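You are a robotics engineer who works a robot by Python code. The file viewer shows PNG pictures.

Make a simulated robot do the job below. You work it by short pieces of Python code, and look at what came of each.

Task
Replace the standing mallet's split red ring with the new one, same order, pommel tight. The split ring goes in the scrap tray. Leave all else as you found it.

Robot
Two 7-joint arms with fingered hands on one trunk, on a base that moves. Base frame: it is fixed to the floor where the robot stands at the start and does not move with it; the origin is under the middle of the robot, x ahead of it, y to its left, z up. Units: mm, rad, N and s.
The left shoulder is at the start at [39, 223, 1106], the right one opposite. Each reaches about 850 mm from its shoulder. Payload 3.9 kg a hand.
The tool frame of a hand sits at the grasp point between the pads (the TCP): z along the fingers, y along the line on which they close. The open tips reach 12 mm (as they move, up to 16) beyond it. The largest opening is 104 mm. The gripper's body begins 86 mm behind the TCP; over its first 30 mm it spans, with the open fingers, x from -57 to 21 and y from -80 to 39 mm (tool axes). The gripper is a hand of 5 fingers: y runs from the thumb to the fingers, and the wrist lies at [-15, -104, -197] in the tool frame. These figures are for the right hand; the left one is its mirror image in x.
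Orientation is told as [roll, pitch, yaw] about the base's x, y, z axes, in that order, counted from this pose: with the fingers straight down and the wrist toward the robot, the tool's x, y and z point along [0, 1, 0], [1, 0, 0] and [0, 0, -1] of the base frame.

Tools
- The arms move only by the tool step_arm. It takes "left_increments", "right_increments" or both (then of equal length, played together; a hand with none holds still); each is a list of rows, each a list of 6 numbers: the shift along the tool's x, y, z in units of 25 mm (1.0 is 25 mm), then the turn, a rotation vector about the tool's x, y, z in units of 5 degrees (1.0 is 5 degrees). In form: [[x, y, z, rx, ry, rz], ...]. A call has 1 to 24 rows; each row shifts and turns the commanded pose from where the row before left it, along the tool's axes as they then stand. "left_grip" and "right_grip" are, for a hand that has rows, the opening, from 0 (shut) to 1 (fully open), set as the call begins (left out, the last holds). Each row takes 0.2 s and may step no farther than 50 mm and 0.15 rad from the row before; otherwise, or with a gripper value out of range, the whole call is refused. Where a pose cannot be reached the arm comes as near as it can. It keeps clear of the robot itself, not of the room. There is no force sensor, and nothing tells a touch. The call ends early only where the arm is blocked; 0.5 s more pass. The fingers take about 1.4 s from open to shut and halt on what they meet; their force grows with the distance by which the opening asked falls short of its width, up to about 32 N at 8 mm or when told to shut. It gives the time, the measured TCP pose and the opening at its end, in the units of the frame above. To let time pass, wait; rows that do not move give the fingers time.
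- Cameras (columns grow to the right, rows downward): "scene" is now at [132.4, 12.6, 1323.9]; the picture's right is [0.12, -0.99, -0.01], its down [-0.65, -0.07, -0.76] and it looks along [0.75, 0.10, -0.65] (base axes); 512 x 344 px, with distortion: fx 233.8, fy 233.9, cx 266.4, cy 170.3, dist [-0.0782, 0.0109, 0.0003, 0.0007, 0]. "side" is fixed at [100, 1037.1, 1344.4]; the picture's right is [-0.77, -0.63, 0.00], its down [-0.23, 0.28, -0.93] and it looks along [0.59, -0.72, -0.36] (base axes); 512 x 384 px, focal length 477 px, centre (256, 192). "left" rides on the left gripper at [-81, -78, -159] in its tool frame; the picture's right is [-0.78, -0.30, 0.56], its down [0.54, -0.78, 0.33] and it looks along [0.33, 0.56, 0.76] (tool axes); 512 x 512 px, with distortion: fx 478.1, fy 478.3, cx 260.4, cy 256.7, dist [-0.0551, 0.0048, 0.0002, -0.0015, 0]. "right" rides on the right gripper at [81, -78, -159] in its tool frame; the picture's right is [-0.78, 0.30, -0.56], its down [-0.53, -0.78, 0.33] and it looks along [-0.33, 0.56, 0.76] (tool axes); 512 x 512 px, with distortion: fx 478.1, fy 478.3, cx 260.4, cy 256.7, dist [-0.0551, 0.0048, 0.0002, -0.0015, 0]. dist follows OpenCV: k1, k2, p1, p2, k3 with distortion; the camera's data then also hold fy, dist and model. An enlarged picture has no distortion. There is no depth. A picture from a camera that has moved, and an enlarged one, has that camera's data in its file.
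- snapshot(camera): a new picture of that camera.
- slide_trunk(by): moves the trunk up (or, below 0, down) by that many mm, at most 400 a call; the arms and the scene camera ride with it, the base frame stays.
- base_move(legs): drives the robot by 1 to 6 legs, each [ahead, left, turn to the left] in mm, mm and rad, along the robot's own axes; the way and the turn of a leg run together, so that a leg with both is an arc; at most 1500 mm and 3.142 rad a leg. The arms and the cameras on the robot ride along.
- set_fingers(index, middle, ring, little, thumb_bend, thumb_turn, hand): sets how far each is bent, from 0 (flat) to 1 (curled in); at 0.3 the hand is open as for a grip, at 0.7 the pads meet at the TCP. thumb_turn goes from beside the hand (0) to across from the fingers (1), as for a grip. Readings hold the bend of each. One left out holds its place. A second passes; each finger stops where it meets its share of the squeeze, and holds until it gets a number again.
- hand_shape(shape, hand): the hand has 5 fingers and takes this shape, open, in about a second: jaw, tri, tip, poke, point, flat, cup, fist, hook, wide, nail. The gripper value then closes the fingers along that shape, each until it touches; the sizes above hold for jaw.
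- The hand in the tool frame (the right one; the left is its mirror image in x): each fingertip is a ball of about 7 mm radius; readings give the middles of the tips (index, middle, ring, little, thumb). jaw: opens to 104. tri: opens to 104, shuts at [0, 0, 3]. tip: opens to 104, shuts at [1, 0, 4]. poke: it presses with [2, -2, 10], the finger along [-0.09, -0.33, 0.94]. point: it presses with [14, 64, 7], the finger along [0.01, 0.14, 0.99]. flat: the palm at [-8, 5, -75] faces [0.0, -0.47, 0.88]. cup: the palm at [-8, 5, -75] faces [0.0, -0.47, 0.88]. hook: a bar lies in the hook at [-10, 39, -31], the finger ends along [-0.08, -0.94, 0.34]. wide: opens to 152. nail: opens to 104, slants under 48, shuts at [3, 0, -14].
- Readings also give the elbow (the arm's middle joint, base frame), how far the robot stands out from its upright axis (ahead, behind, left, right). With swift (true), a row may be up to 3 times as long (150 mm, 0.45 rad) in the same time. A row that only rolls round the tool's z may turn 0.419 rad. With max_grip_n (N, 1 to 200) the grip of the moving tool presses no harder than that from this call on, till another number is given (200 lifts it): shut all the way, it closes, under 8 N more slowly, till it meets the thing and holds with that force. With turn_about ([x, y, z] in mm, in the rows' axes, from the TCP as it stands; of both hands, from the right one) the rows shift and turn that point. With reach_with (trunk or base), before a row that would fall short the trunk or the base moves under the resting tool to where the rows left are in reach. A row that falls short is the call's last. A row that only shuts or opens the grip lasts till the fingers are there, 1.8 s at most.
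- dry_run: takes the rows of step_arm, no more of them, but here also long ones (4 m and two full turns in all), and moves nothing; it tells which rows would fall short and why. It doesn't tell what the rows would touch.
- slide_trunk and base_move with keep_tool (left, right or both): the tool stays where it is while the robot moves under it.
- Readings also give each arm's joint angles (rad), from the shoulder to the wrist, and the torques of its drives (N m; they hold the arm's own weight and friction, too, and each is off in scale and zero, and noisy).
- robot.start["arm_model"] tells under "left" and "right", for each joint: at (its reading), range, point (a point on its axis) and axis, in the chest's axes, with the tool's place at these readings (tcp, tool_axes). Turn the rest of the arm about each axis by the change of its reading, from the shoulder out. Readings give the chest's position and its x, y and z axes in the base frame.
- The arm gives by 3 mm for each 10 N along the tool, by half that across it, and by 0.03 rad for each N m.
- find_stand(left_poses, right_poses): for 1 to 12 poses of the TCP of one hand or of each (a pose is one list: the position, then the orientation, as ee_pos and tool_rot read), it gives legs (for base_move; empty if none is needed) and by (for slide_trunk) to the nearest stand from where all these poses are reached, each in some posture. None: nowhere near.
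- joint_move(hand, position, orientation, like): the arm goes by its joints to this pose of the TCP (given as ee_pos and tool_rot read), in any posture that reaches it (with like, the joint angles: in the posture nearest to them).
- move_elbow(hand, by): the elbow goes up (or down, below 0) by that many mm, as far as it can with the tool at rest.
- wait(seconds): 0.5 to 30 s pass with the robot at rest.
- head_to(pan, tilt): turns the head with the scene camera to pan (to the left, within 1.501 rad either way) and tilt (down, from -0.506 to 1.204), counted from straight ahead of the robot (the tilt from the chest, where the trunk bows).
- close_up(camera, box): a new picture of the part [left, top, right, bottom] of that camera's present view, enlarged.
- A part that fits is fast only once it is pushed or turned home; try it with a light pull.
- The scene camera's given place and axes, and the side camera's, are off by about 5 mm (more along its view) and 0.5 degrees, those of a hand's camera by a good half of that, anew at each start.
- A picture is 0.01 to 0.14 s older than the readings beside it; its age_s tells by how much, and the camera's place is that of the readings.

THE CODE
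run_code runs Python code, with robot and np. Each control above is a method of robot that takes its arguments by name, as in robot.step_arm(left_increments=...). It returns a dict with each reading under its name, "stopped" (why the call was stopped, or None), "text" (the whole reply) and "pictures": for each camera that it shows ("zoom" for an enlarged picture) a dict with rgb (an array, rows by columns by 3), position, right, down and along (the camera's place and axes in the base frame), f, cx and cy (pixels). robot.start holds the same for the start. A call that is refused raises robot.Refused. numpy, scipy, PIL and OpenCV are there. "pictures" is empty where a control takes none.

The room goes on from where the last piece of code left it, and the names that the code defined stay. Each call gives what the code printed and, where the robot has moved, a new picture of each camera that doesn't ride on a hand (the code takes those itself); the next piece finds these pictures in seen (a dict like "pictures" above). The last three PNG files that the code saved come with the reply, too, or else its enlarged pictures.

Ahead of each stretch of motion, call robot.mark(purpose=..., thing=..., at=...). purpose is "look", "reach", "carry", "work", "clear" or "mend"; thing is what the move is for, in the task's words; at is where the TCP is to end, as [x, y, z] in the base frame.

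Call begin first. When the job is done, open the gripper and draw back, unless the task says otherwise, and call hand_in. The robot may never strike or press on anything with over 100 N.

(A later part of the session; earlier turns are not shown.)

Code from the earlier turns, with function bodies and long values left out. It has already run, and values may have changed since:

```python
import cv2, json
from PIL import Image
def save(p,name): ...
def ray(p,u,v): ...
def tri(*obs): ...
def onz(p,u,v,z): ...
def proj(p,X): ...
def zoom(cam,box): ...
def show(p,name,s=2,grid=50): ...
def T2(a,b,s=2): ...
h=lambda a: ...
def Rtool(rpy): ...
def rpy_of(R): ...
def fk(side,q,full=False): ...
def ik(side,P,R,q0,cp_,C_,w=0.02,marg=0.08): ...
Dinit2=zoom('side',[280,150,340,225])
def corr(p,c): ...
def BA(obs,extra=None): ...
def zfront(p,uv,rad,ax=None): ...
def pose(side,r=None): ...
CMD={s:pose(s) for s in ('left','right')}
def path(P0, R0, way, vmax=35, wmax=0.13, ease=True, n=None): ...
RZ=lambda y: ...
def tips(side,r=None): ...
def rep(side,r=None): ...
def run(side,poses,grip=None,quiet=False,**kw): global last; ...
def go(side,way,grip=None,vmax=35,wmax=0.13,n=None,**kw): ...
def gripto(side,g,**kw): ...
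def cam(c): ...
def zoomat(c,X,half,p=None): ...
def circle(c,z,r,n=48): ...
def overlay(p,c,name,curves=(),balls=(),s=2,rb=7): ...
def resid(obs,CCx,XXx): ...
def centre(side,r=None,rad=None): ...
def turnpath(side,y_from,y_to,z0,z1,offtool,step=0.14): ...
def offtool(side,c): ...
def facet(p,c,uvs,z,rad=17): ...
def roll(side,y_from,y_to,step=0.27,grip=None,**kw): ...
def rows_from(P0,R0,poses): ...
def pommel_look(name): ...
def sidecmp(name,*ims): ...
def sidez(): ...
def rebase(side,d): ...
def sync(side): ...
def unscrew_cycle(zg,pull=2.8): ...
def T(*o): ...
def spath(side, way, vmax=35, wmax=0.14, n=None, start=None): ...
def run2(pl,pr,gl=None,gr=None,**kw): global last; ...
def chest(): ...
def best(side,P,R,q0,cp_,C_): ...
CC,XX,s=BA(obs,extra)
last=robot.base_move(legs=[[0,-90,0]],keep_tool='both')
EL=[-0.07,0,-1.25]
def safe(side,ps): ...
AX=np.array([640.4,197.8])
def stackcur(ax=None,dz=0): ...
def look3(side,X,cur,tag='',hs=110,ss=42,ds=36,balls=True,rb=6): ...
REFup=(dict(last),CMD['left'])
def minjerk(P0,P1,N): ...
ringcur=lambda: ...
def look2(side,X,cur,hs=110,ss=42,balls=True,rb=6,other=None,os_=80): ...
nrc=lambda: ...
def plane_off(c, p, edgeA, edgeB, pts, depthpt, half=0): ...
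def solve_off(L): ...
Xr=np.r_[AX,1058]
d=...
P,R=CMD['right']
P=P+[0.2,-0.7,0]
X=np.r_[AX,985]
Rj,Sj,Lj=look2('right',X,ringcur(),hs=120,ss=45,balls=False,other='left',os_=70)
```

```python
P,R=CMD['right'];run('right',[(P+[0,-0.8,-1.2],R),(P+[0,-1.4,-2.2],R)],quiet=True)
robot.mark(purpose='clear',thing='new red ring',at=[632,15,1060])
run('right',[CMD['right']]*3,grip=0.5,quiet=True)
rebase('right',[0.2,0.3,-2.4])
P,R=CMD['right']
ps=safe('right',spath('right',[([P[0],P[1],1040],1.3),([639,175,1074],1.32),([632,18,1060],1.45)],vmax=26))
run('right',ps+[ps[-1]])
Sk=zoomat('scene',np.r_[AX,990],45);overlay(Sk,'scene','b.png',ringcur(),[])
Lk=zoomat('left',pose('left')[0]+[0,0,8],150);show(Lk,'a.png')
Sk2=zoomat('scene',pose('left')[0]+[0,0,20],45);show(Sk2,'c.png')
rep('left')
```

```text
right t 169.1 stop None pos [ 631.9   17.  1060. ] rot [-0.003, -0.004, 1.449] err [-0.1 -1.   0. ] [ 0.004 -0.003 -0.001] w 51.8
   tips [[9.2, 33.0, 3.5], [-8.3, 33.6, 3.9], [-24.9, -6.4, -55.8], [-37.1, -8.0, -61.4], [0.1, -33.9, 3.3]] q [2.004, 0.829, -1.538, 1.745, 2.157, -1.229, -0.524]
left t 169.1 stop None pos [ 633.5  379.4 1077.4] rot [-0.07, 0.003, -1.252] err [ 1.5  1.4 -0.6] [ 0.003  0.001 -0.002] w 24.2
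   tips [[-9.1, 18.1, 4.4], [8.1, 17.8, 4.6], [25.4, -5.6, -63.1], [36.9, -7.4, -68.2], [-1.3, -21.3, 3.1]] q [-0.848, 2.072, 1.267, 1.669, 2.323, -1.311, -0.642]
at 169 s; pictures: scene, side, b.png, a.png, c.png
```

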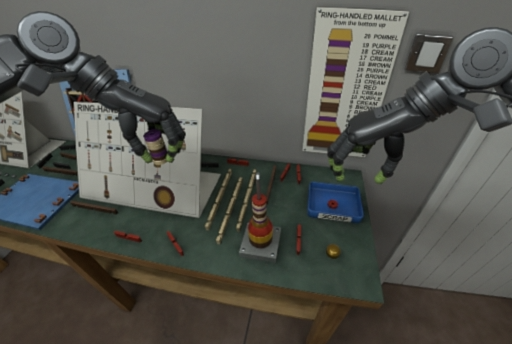

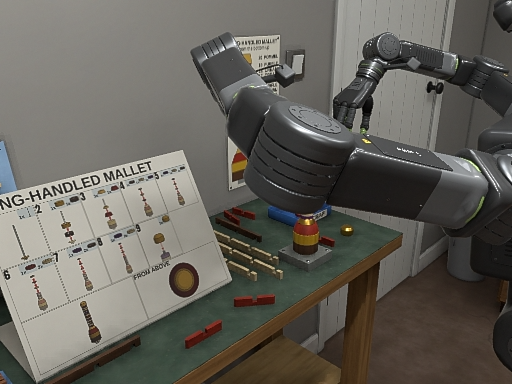

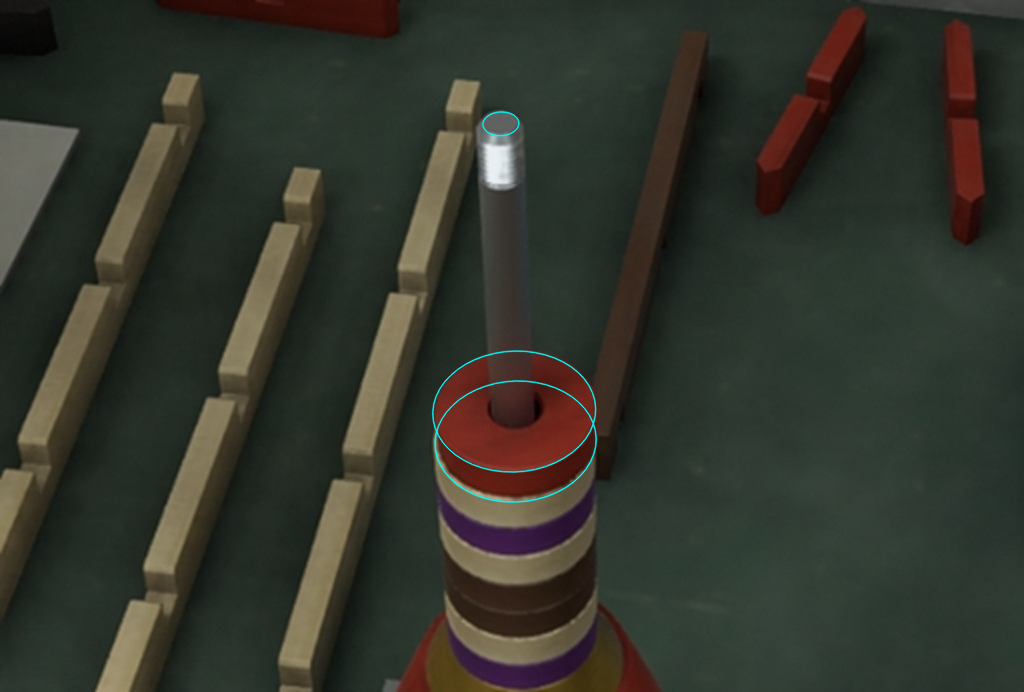

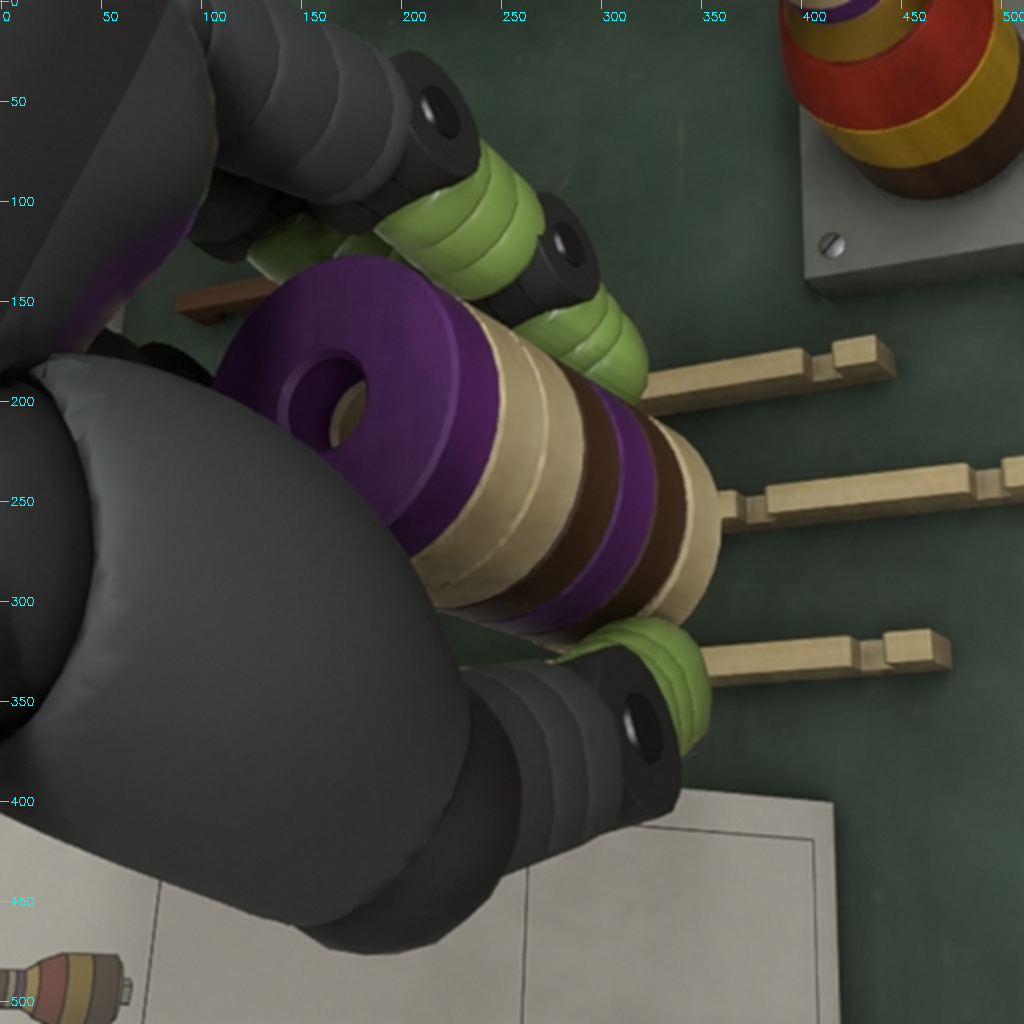

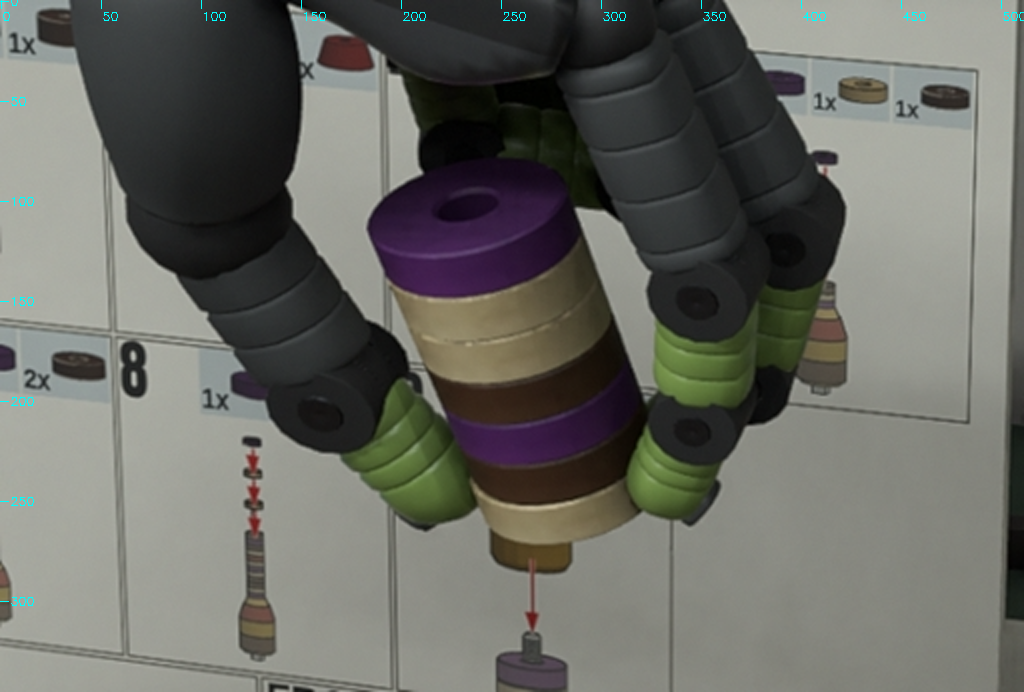

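```python
robot.mark(purpose='carry',thing='the seven upper rings (back onto the rod)',at=[640,198,981])
P,R=CMD['left'];Pt=REFup[1][0].copy()
s=minjerk(0,1,18)
pl=[(np.r_[P[:2]+(Pt[:2]-P[:2])*f,P[2]+(Pt[2]-P[2])*np.clip((i-11)/6,0,1)],R) for i,f in enumerate(s)]
run('left',safe('left',pl+[pl[-1]]*2))
print(REFup[0]['left_ee_pos'],REFup[0]['left_tool_rot'])
X=np.r_[AX,1060]
Lm=zoomat('left',X,150);Sm=zoomat('scene',X,55);Dm=zoomat('side',X,42);Rm=zoomat('right',np.r_[AX,1050],70)
show(Sm,'a.png');show(Dm,'b.png');show(Rm,'c.png')
```

```text
left t 173.8 stop None pos [ 641.   197.2 1061.6] rot [-0.075, -0.004, -1.252] err [ 2.   0.1 -1.3] [-0.005  0.003 -0.002] w 24.5
   tips [[-9.1, 18.1, 4.4], [8.7, 17.3, 4.1], [25.4, -5.6, -63.1], [36.9, -7.4, -68.2], [-1.8, -20.8, 1.2]] q [-0.883, 2.456, 1.257, 1.737, 2.285, -0.972, -0.321]
[640.5, 198.1, 1060.6] [-0.071, -0.002, -1.253]
at 174 s; pictures: scene, side, a.png, b.png, c.png
```

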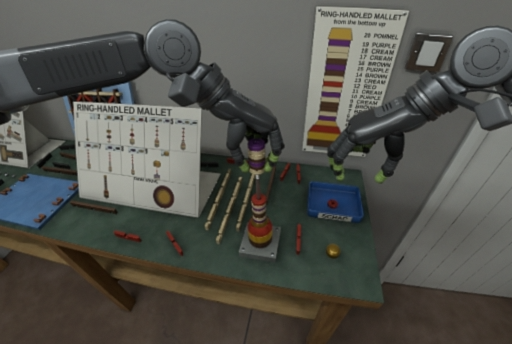

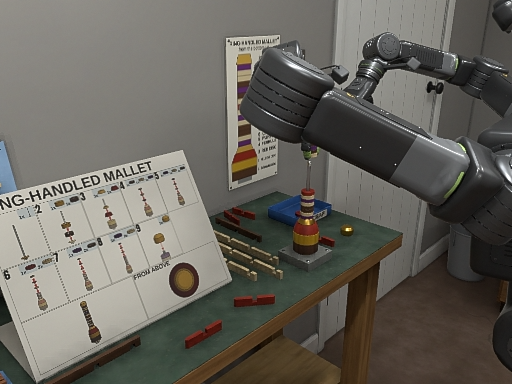

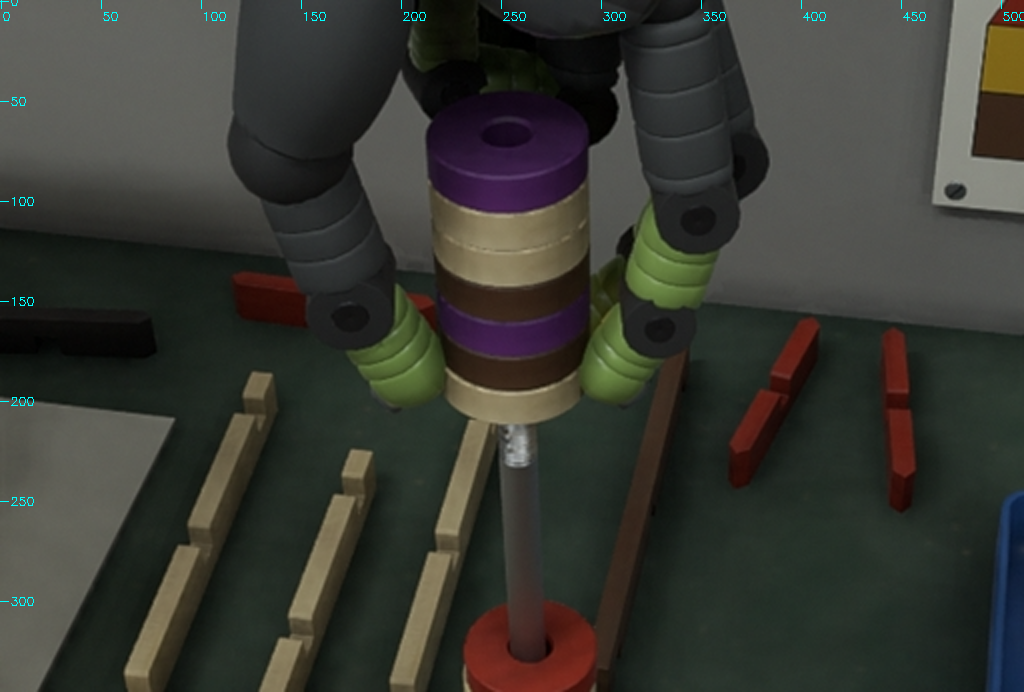

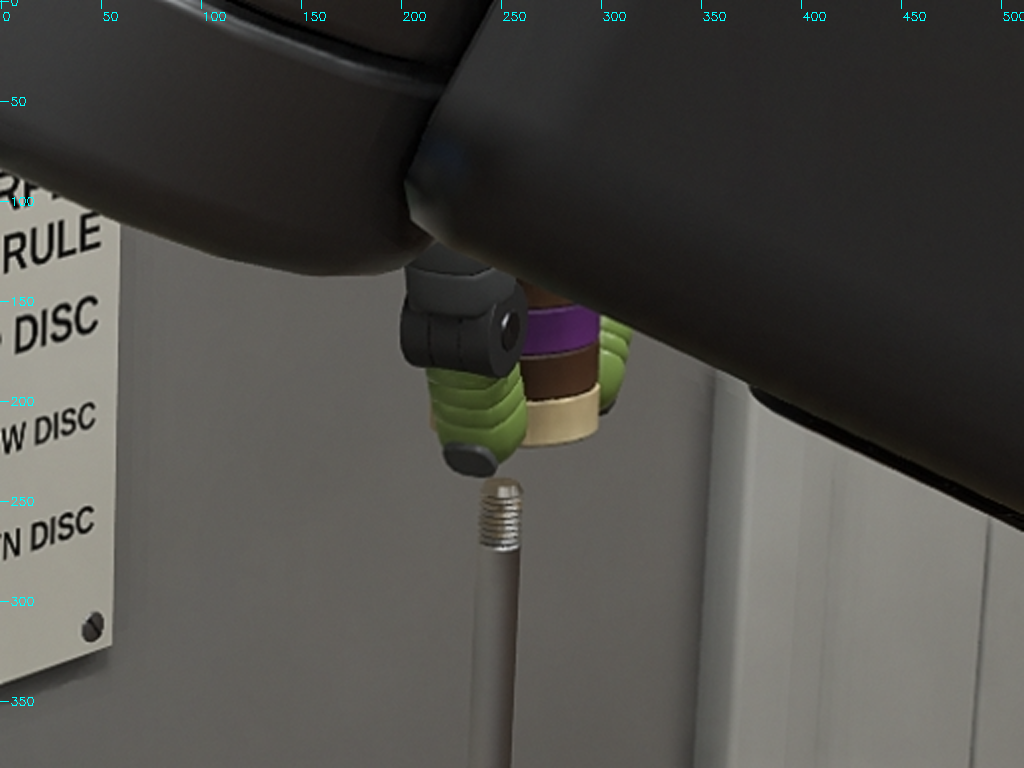

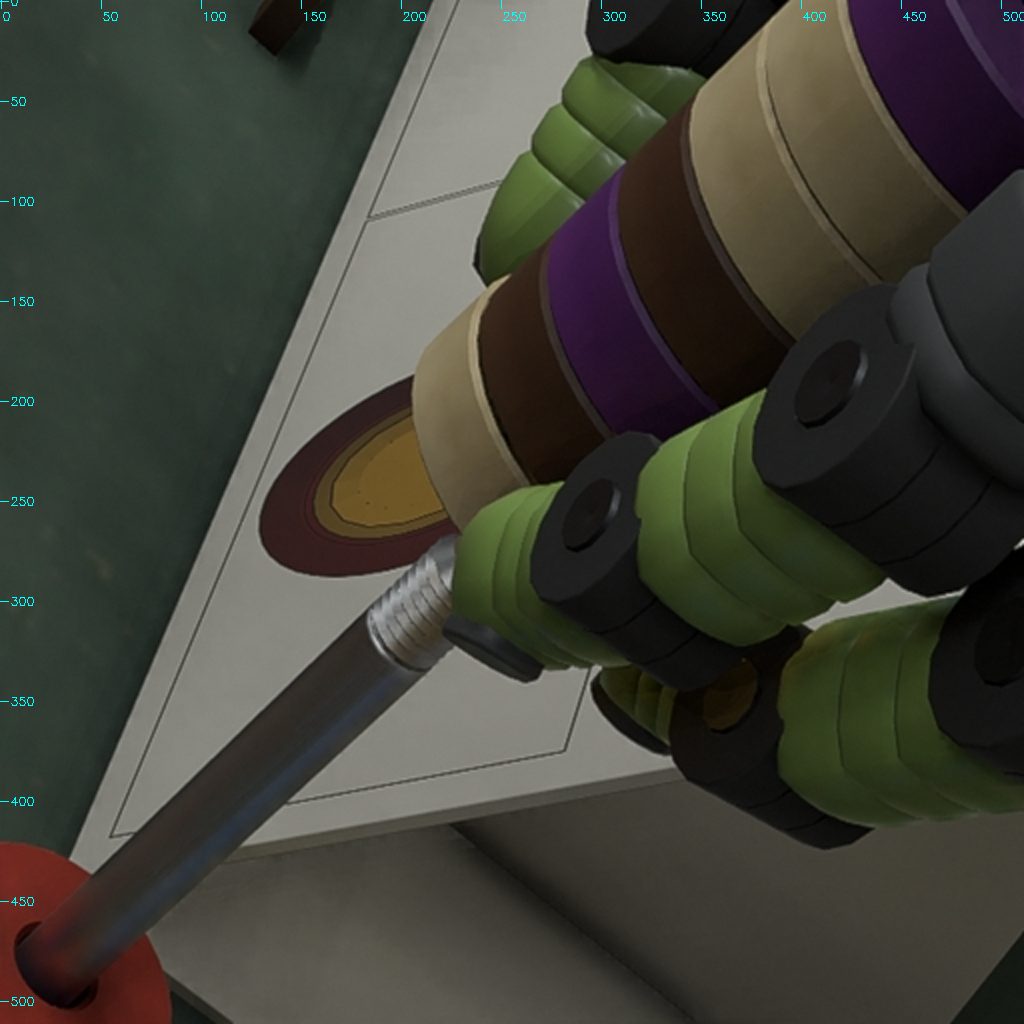

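```python
eS=([(500,440),(510,640)],[(536,440),(546,640)]);eD=([(478,560),(469,760)],[(520,560),(512,760)]);eR=([(365,615),(90,875)],[(430,675),(140,935)])
Xb=np.r_[AX,1057];Xt=np.r_[AX,1105]
db=solve_off([plane_off('scene',Sm,*eS,(514,385),Xb),plane_off('side',Dm,*eD,(514,410),Xb),plane_off('right',Rm,*eR,(462,309),Xb,15)])
dt=solve_off([plane_off('scene',Sm,*eS,(507.5,131),Xt),plane_off('right',Rm,*eR,(780,13),np.r_[AX,1097],15)])
dm=solve_off([plane_off('scene',Sm,*eS,(512,280),Xt),plane_off('side',Dm,*eD,(600,325),np.r_[AX,1073],15),plane_off('right',Rm,*eR,(590,197),np.r_[AX,1073],15)])
```

```text
[([-0.169, 0.986, -0.0], np.float64(0.25)), ([0.841, 0.541, -0.001], np.float64(-1.52)), ([-0.929, 0.37, 0.011], np.float64(1.97))] -> [-1.97  0.03] res [ 0.11 -0.12 -0.13]
[([-0.169, 0.986, -0.0], np.float64(-0.91)), ([-0.929, 0.37, 0.011], np.float64(0.45))] -> [-0.91 -1.08] res [-0. -0.]
[([-0.169, 0.986, -0.0], np.float64(-0.37)), ([0.841, 0.541, -0.001], np.float64(-0.95)), ([-0.929, 0.37, 0.011], np.float64(0.94))] -> [-1.02 -0.42] res [ 0.13 -0.14 -0.15]
at 174 s; pictures: none, as the robot has not moved
```

```python
P,R=CMD['left'];P=P+[1.7,0.1,0]
run('left',[(P-[0,0,dz],R) for dz in (0.5,2,4.5,7,9,11,13,15.5,18,20.5,23,24)])
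X=np.r_[AX,1045]
Lm=zoomat('left',X,150);Sm=zoomat('scene',X,55);Dm=zoomat('side',X,42);Rm=zoomat('right',np.r_[AX,1040],70)
show(Sm,'a.png');show(Dm,'b.png');show(Rm,'c.png')
```

```text
left t 176.6 stop None pos [ 641.7  198.4 1038.4] rot [-0.074, -0.005, -1.252] err [ 1.   1.2 -0.5] [-0.006  0.002 -0.002] w 25.0
   tips [[-9.1, 18.1, 4.4], [7.9, 17.0, 3.5], [25.4, -5.6, -63.1], [36.9, -7.4, -68.2], [-0.8, -20.7, 2.6]] q [-0.913, 2.447, 1.232, 1.763, 2.257, -0.925, -0.328]
at 177 s; pictures: scene, side, a.png, b.png, c.png
```

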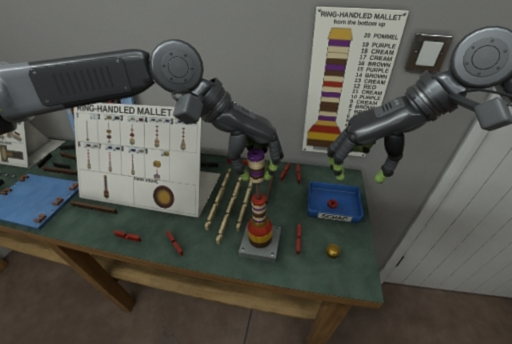

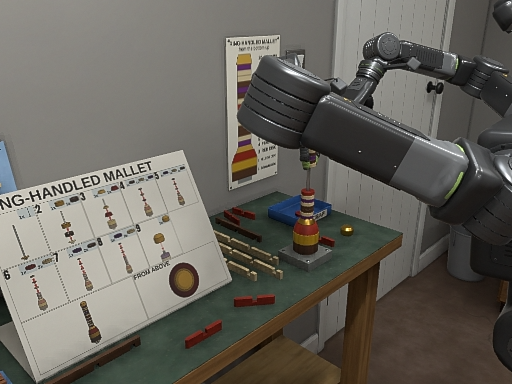

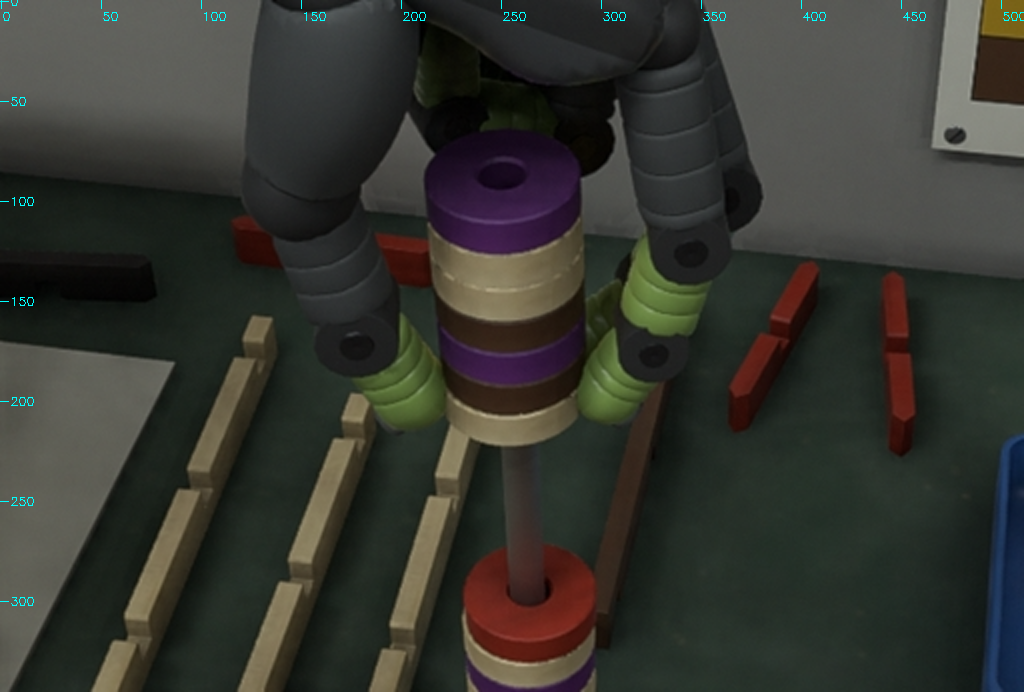

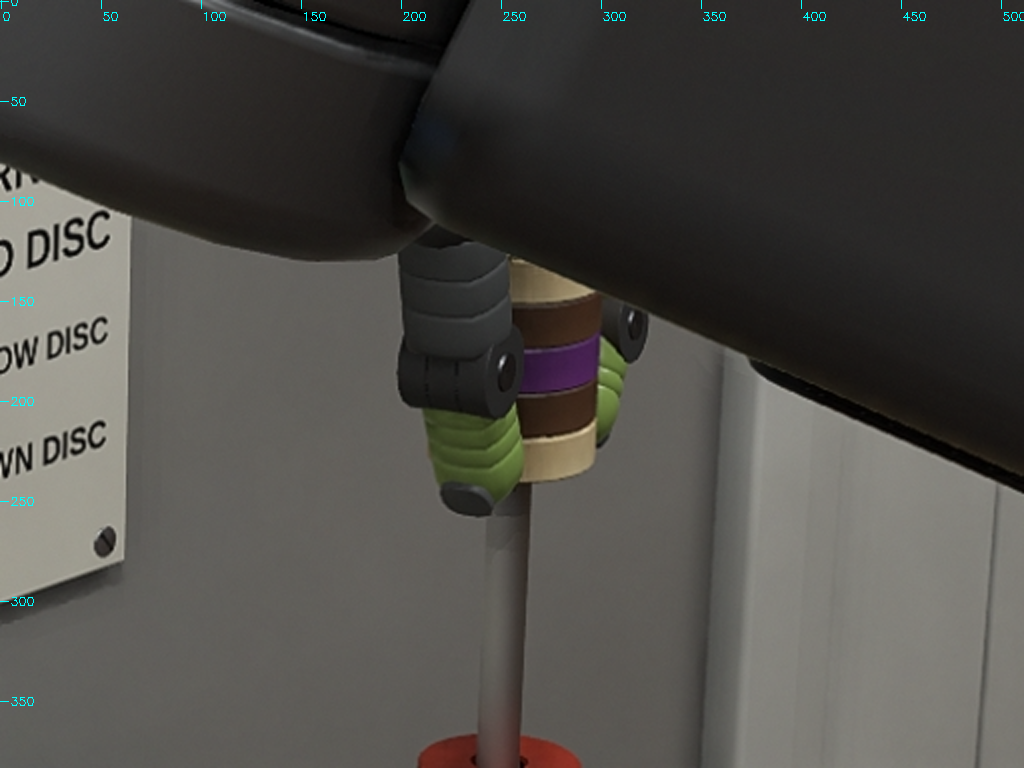

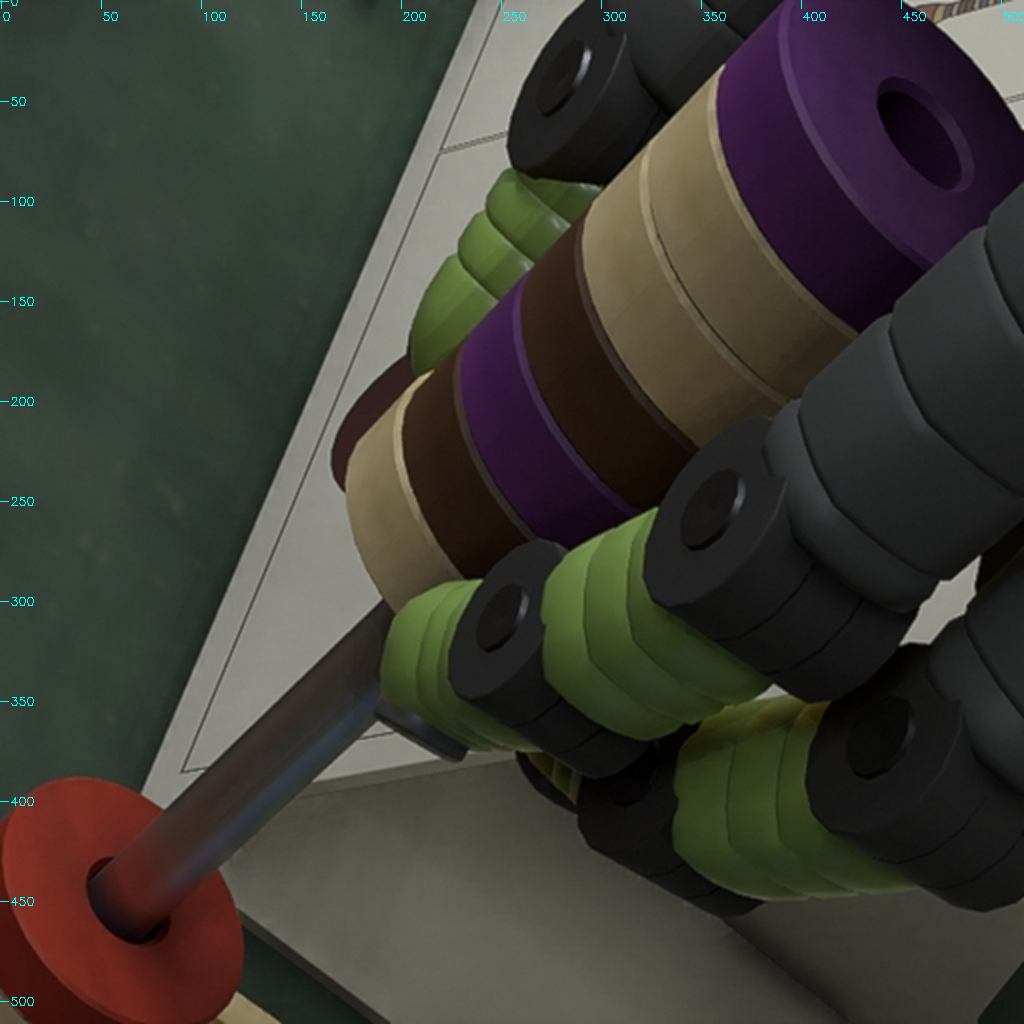

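```python
P,R=CMD['left'];P=P+[-0.1,-0.7,0]
run('left',[(P-[0,0,dz],R) for dz in (1.5,4.5,8,11.5,15,18.5,22,25.5,29,32.5,36,39.5,43,47,50,52)])
X=np.r_[AX,1000]
Lm=zoomat('left',X,130);Sm=zoomat('scene',X,55);Dm=zoomat('side',X,42)
show(Sm,'a.png');show(Dm,'b.png');show(Lm,'c.png')
```

```text
left t 180.2 stop None pos [641.5 197.3 985.7] rot [-0.075, -0.004, -1.252] err [ 0.9  0.8 -1.2] [-0.005  0.003 -0.002] w 22.0
   tips [[-9.1, 18.1, 4.4], [8.0, 16.9, 3.9], [24.8, -5.1, -64.3], [36.0, -6.5, -68.6], [-0.8, -20.7, 2.6]] q [-0.981, 2.443, 1.169, 1.817, 2.183, -0.81, -0.33]
at 180 s; pictures: scene, side, a.png, b.png, c.png
```

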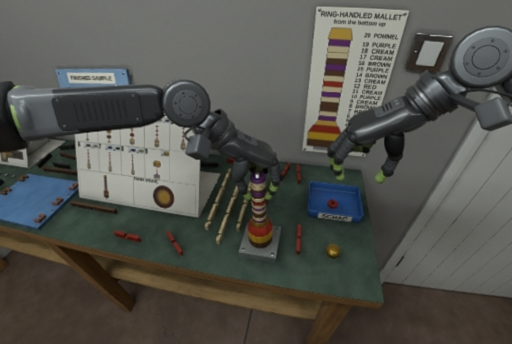

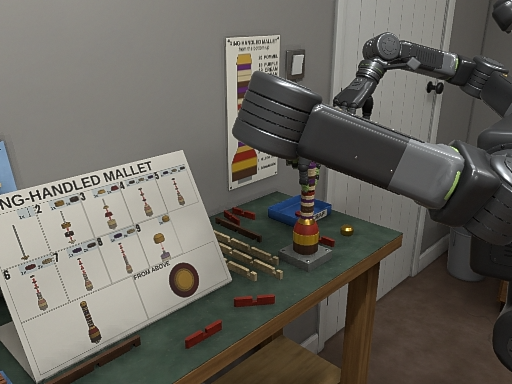

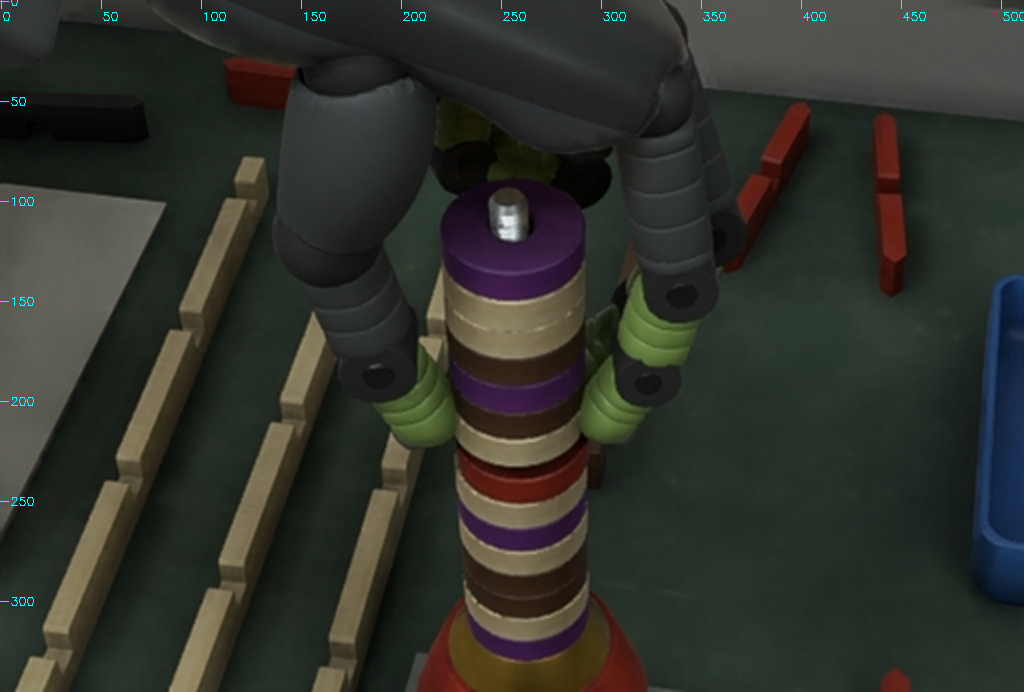

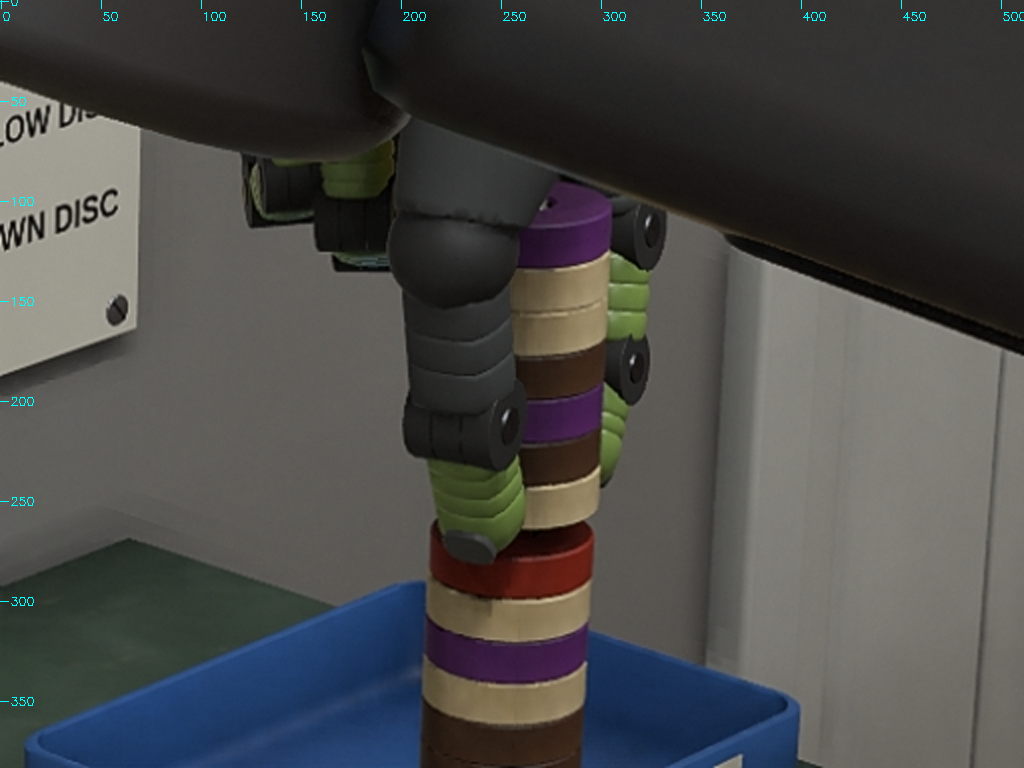

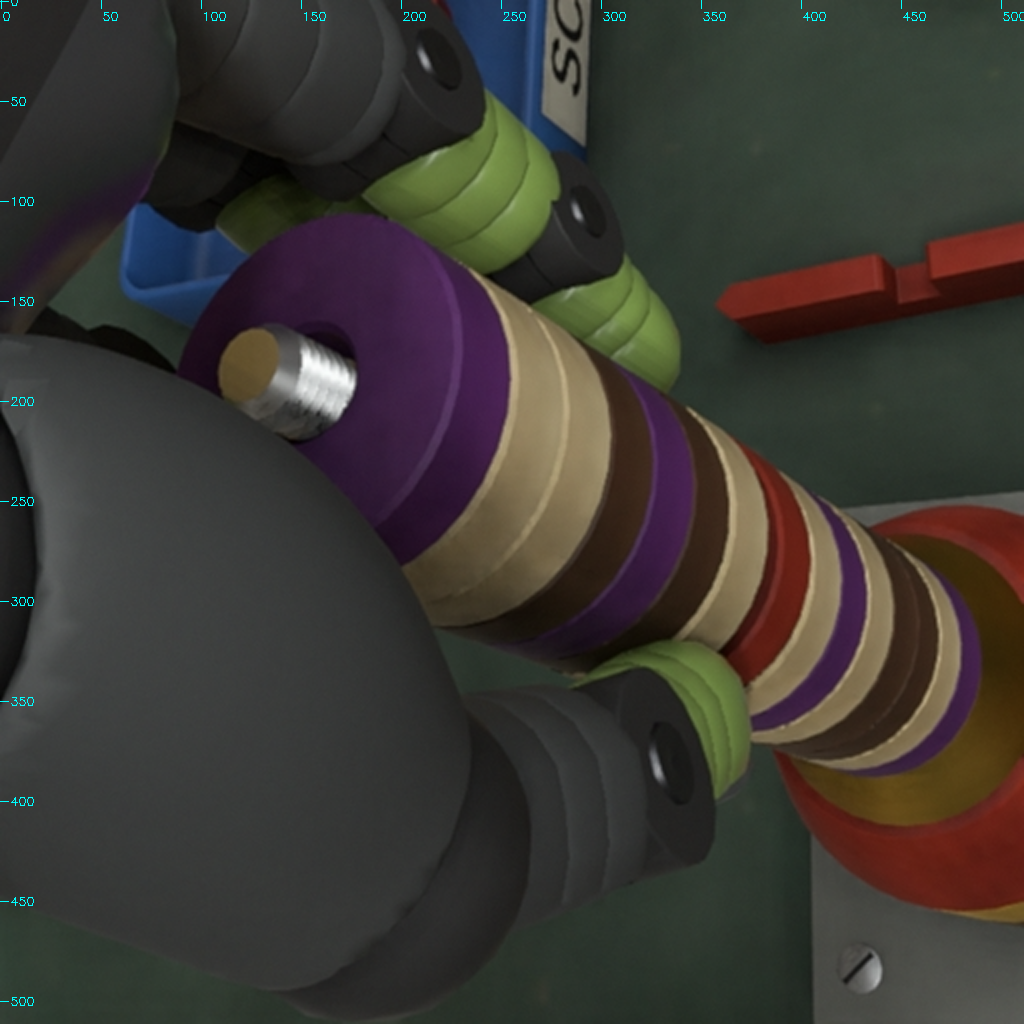

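```python
P,R=CMD['left'];run('left',[(P+[0,0.3,-dz],R) for dz in (2,4,5,5.3)],quiet=True)
robot.mark(purpose='clear',thing='the seven upper rings',at=[610,480,1190])
run('left',[CMD['left']]*4,grip=0.52)
cp_,C_=chest()
def segdist(a,b,c,d):
    t=np.linspace(0,1,60)[:,None];A=a+t*(b-a);B=c+np.linspace(0,1,200)[:,None]*(d-c)
    return np.linalg.norm(A[:,None]-B[None],axis=2).min()
cam_side=np.array([100,1037,1344.])
for tgt,yaw in [([620,470,1150],-1.25),([610,480,1190],-1.1),([620,450,1230],-1.1),([600,500,1240],-0.8),([640,450,1260],-1.25),([560,480,1230],-0.6)]:
    q=np.array(last['left_joint angles'])
    for p,r_ in spath('left',[([640,200,1075],EL),(tgt,[0,0,yaw])],vmax=50):
        q,e,er=ik('left',p,r_,q,cp_,C_,marg=0.02)
    pts=fk('left',q,True)[2]@C_.T+cp_
    print(tgt,yaw,q.round(2),pts[3].round(),[round(min(segdist(pts[1],pts[3],cam_side,np.r_[AX,z]),segdist(pts[3],pts[5],cam_side,np.r_[AX,z]))) for z in (1025,1065)])
Dm=zoomat('side',np.r_[AX,1000],42);show(Dm,'b.png')
```

```text
left t 183.3 stop None pos [640.6 197.2 981. ] rot [-0.075, -0.004, -1.252] err [ 0.   0.4 -0.6] [-0.005  0.003 -0.002] w 53.9
   tips [[-8.3, 33.7, 4.1], [8.1, 33.8, 4.2], [24.9, -6.4, -54.9], [35.0, -9.4, -62.4], [-0.2, -35.1, 3.7]] q [-0.988, 2.442, 1.162, 1.824, 2.175, -0.798, -0.328]
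[620, 470, 1150] -1.25 [-0.7   1.99  1.3   1.46  2.34 -1.59 -0.78] [ 342.  646. 1208.] [13, 2]
[610, 480, 1190] -1.1 [-0.6   2.    1.3   1.43  2.3  -1.63 -0.63] [ 331.  645. 1221.] [27, 16]
[620, 450, 1230] -1.1 [-0.57  2.13  1.31  1.34  2.34 -1.65 -0.58] [ 351.  623. 1251.] [59, 42]
[600, 500, 1240] -0.8 [-0.43  2.02  1.25  1.39  2.2  -1.66 -0.36] [ 315.  642. 1240.] [50, 39]
[640, 450, 1260] -1.25 [-0.63  2.28  1.36  1.06  2.4  -1.79 -0.78] [ 384.  591. 1273.] [85, 67]
[560, 480, 1230] -0.6 [-0.3   1.92  1.23  1.66  2.11 -1.64 -0.02] [ 285.  657. 1223.] [51, 44]
at 183 s; pictures: scene, side, b.png
```

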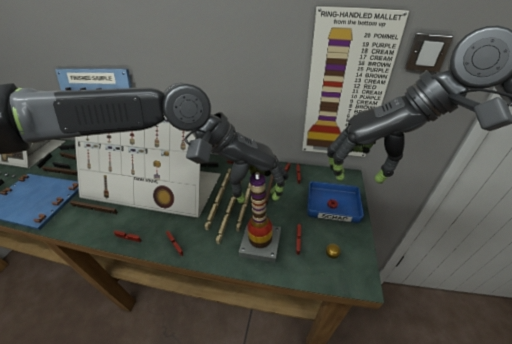

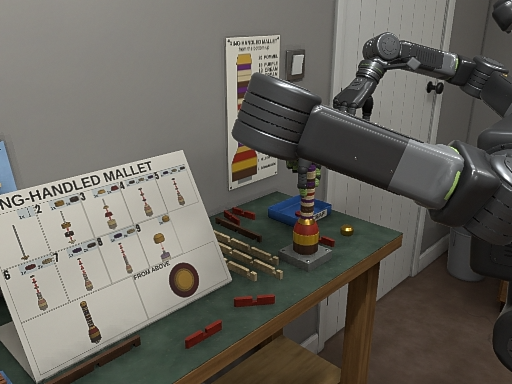

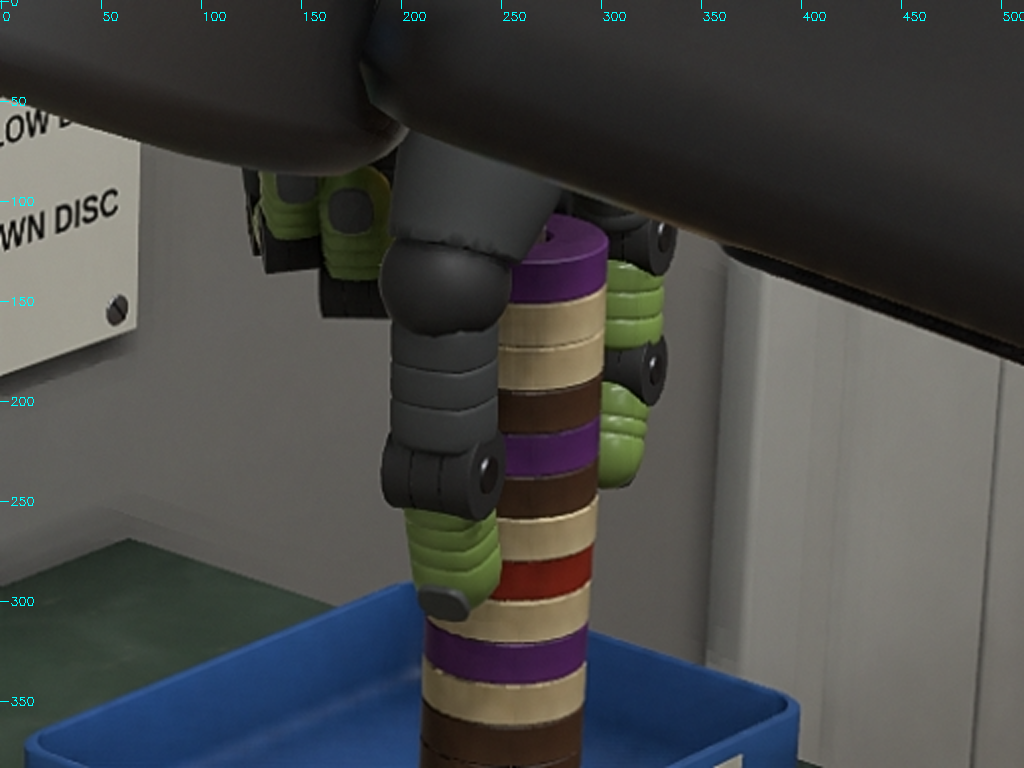

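```python
Xp=np.array([632,18,820.])
Rp=zoomat('right',Xp,60);Sp=zoomat('scene',Xp,42);Dp=zoomat('side',Xp,36)
def goldc(p):
    a=p['rgb'].astype(float);m=((a[...,0]>a[...,2]*1.8+8)&(a[...,1]>a[...,2]*1.4+5)&(a[...,1]>0.55*a[...,0])&(a[...,0]>a[...,1])).astype(np.uint8)
    m=cv2.morphologyEx(m,cv2.MORPH_CLOSE,np.ones((9,9),np.uint8))
    n,l,st_,ce=cv2.connectedComponentsWithStats(m);H,W=m.shape
    k=min([i for i in range(1,n) if st_[i,4]>800],key=lambda i:np.hypot(ce[i][0]-W/2,ce[i][1]-H/2))
    hull=cv2.convexHull(np.argwhere(l==k)[:,::-1].astype(np.int32));M=cv2.moments(hull);return M['m10']/M['m00'],M['m01']/M['m00']
o=[(corr(p,CC[c]),*goldc(p)) for c,p in (('right',Rp),('scene',Sp),('side',Dp))]
print(tri(*o),[onz(*x,812.8) for x in o])
PM=np.mean([onz(*x,812.8) for x in o[:2]],0)[:2];print(PM)
assert np.linalg.norm(PM-[632,18])<8
P,R=CMD['left']
pl=spath('left',[([P[0],P[1],1062],EL),([645,260,1125],[-0.05,0,-1.24]),([660,470,1268],[0,0,-1.2])],vmax=28)
safe('left',pl)
EP=[0,0,1.45];Gp=np.r_[PM,816.5]+Rtool(EP)@[0.3,1.5,0]
pr=safe('right',spath('right',[(Gp+[0,0,70],EP),(Gp+[0,0,22],EP)],vmax=22))
print(len(pl),len(pr))
robot.mark(purpose='reach',thing='pommel',at=[float(x) for x in Gp.round()])
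run2(pl,pr,gr=0.52)
pc=lambda c,z:[circle(c,z+24,12),circle(c,z+18.4,17),circle(c,z+4.8,17)]
Rq,Sq,_=look2('right',np.r_[PM,820],pc(PM,801.3),hs=110,ss=42)
Dq=sidez();Dq2=zoom('side',[280,150,340,225]);Image.fromarray(np.hstack([Dinit2['rgb'],Dq2['rgb']])).save('c.png')
```

```text
(array([631.4,  17.4, 810. ]), [1.7, 0.9, 0.9]) [array([632.4,  17.6, 812.8]), array([628.7,  18. , 812.8]), array([627.8,  22.3, 812.8])]
[630.55  17.8 ]
18 13
left t 188.1 stop None pos [ 661.5  469.  1265.5] rot [-0.002, 0.002, -1.199] err [ 1.5 -1.  -2.5] [0.001 0.003 0.001] w 53.9
   tips [[-8.3, 33.7, 4.1], [8.1, 33.8, 4.2], [24.9, -6.4, -54.9], [36.7, -9.2, -61.4], [-0.2, -35.1, 3.7]] q [-0.635, 2.344, 1.323, 0.897, 2.386, -1.827, -0.829]
right t 188.1 stop None pos [630.2  19.4 838.9] rot [-0.002, -0.002, 1.448] err [-0.2  0.1  0.4] [ 0.002 -0.002 -0.002] w 53.6
   tips [[8.9, 33.8, 5.0], [-7.9, 34.1, 4.2], [-24.9, -6.4, -55.8], [-37.1, -8.0, -61.4], [0.0, -34.9, 3.1]] q [1.642, 0.857, -1.744, 1.845, 1.868, -0.827, -0.635]
at 188 s; pictures: scene, side, a.png, b.png, c.png
```

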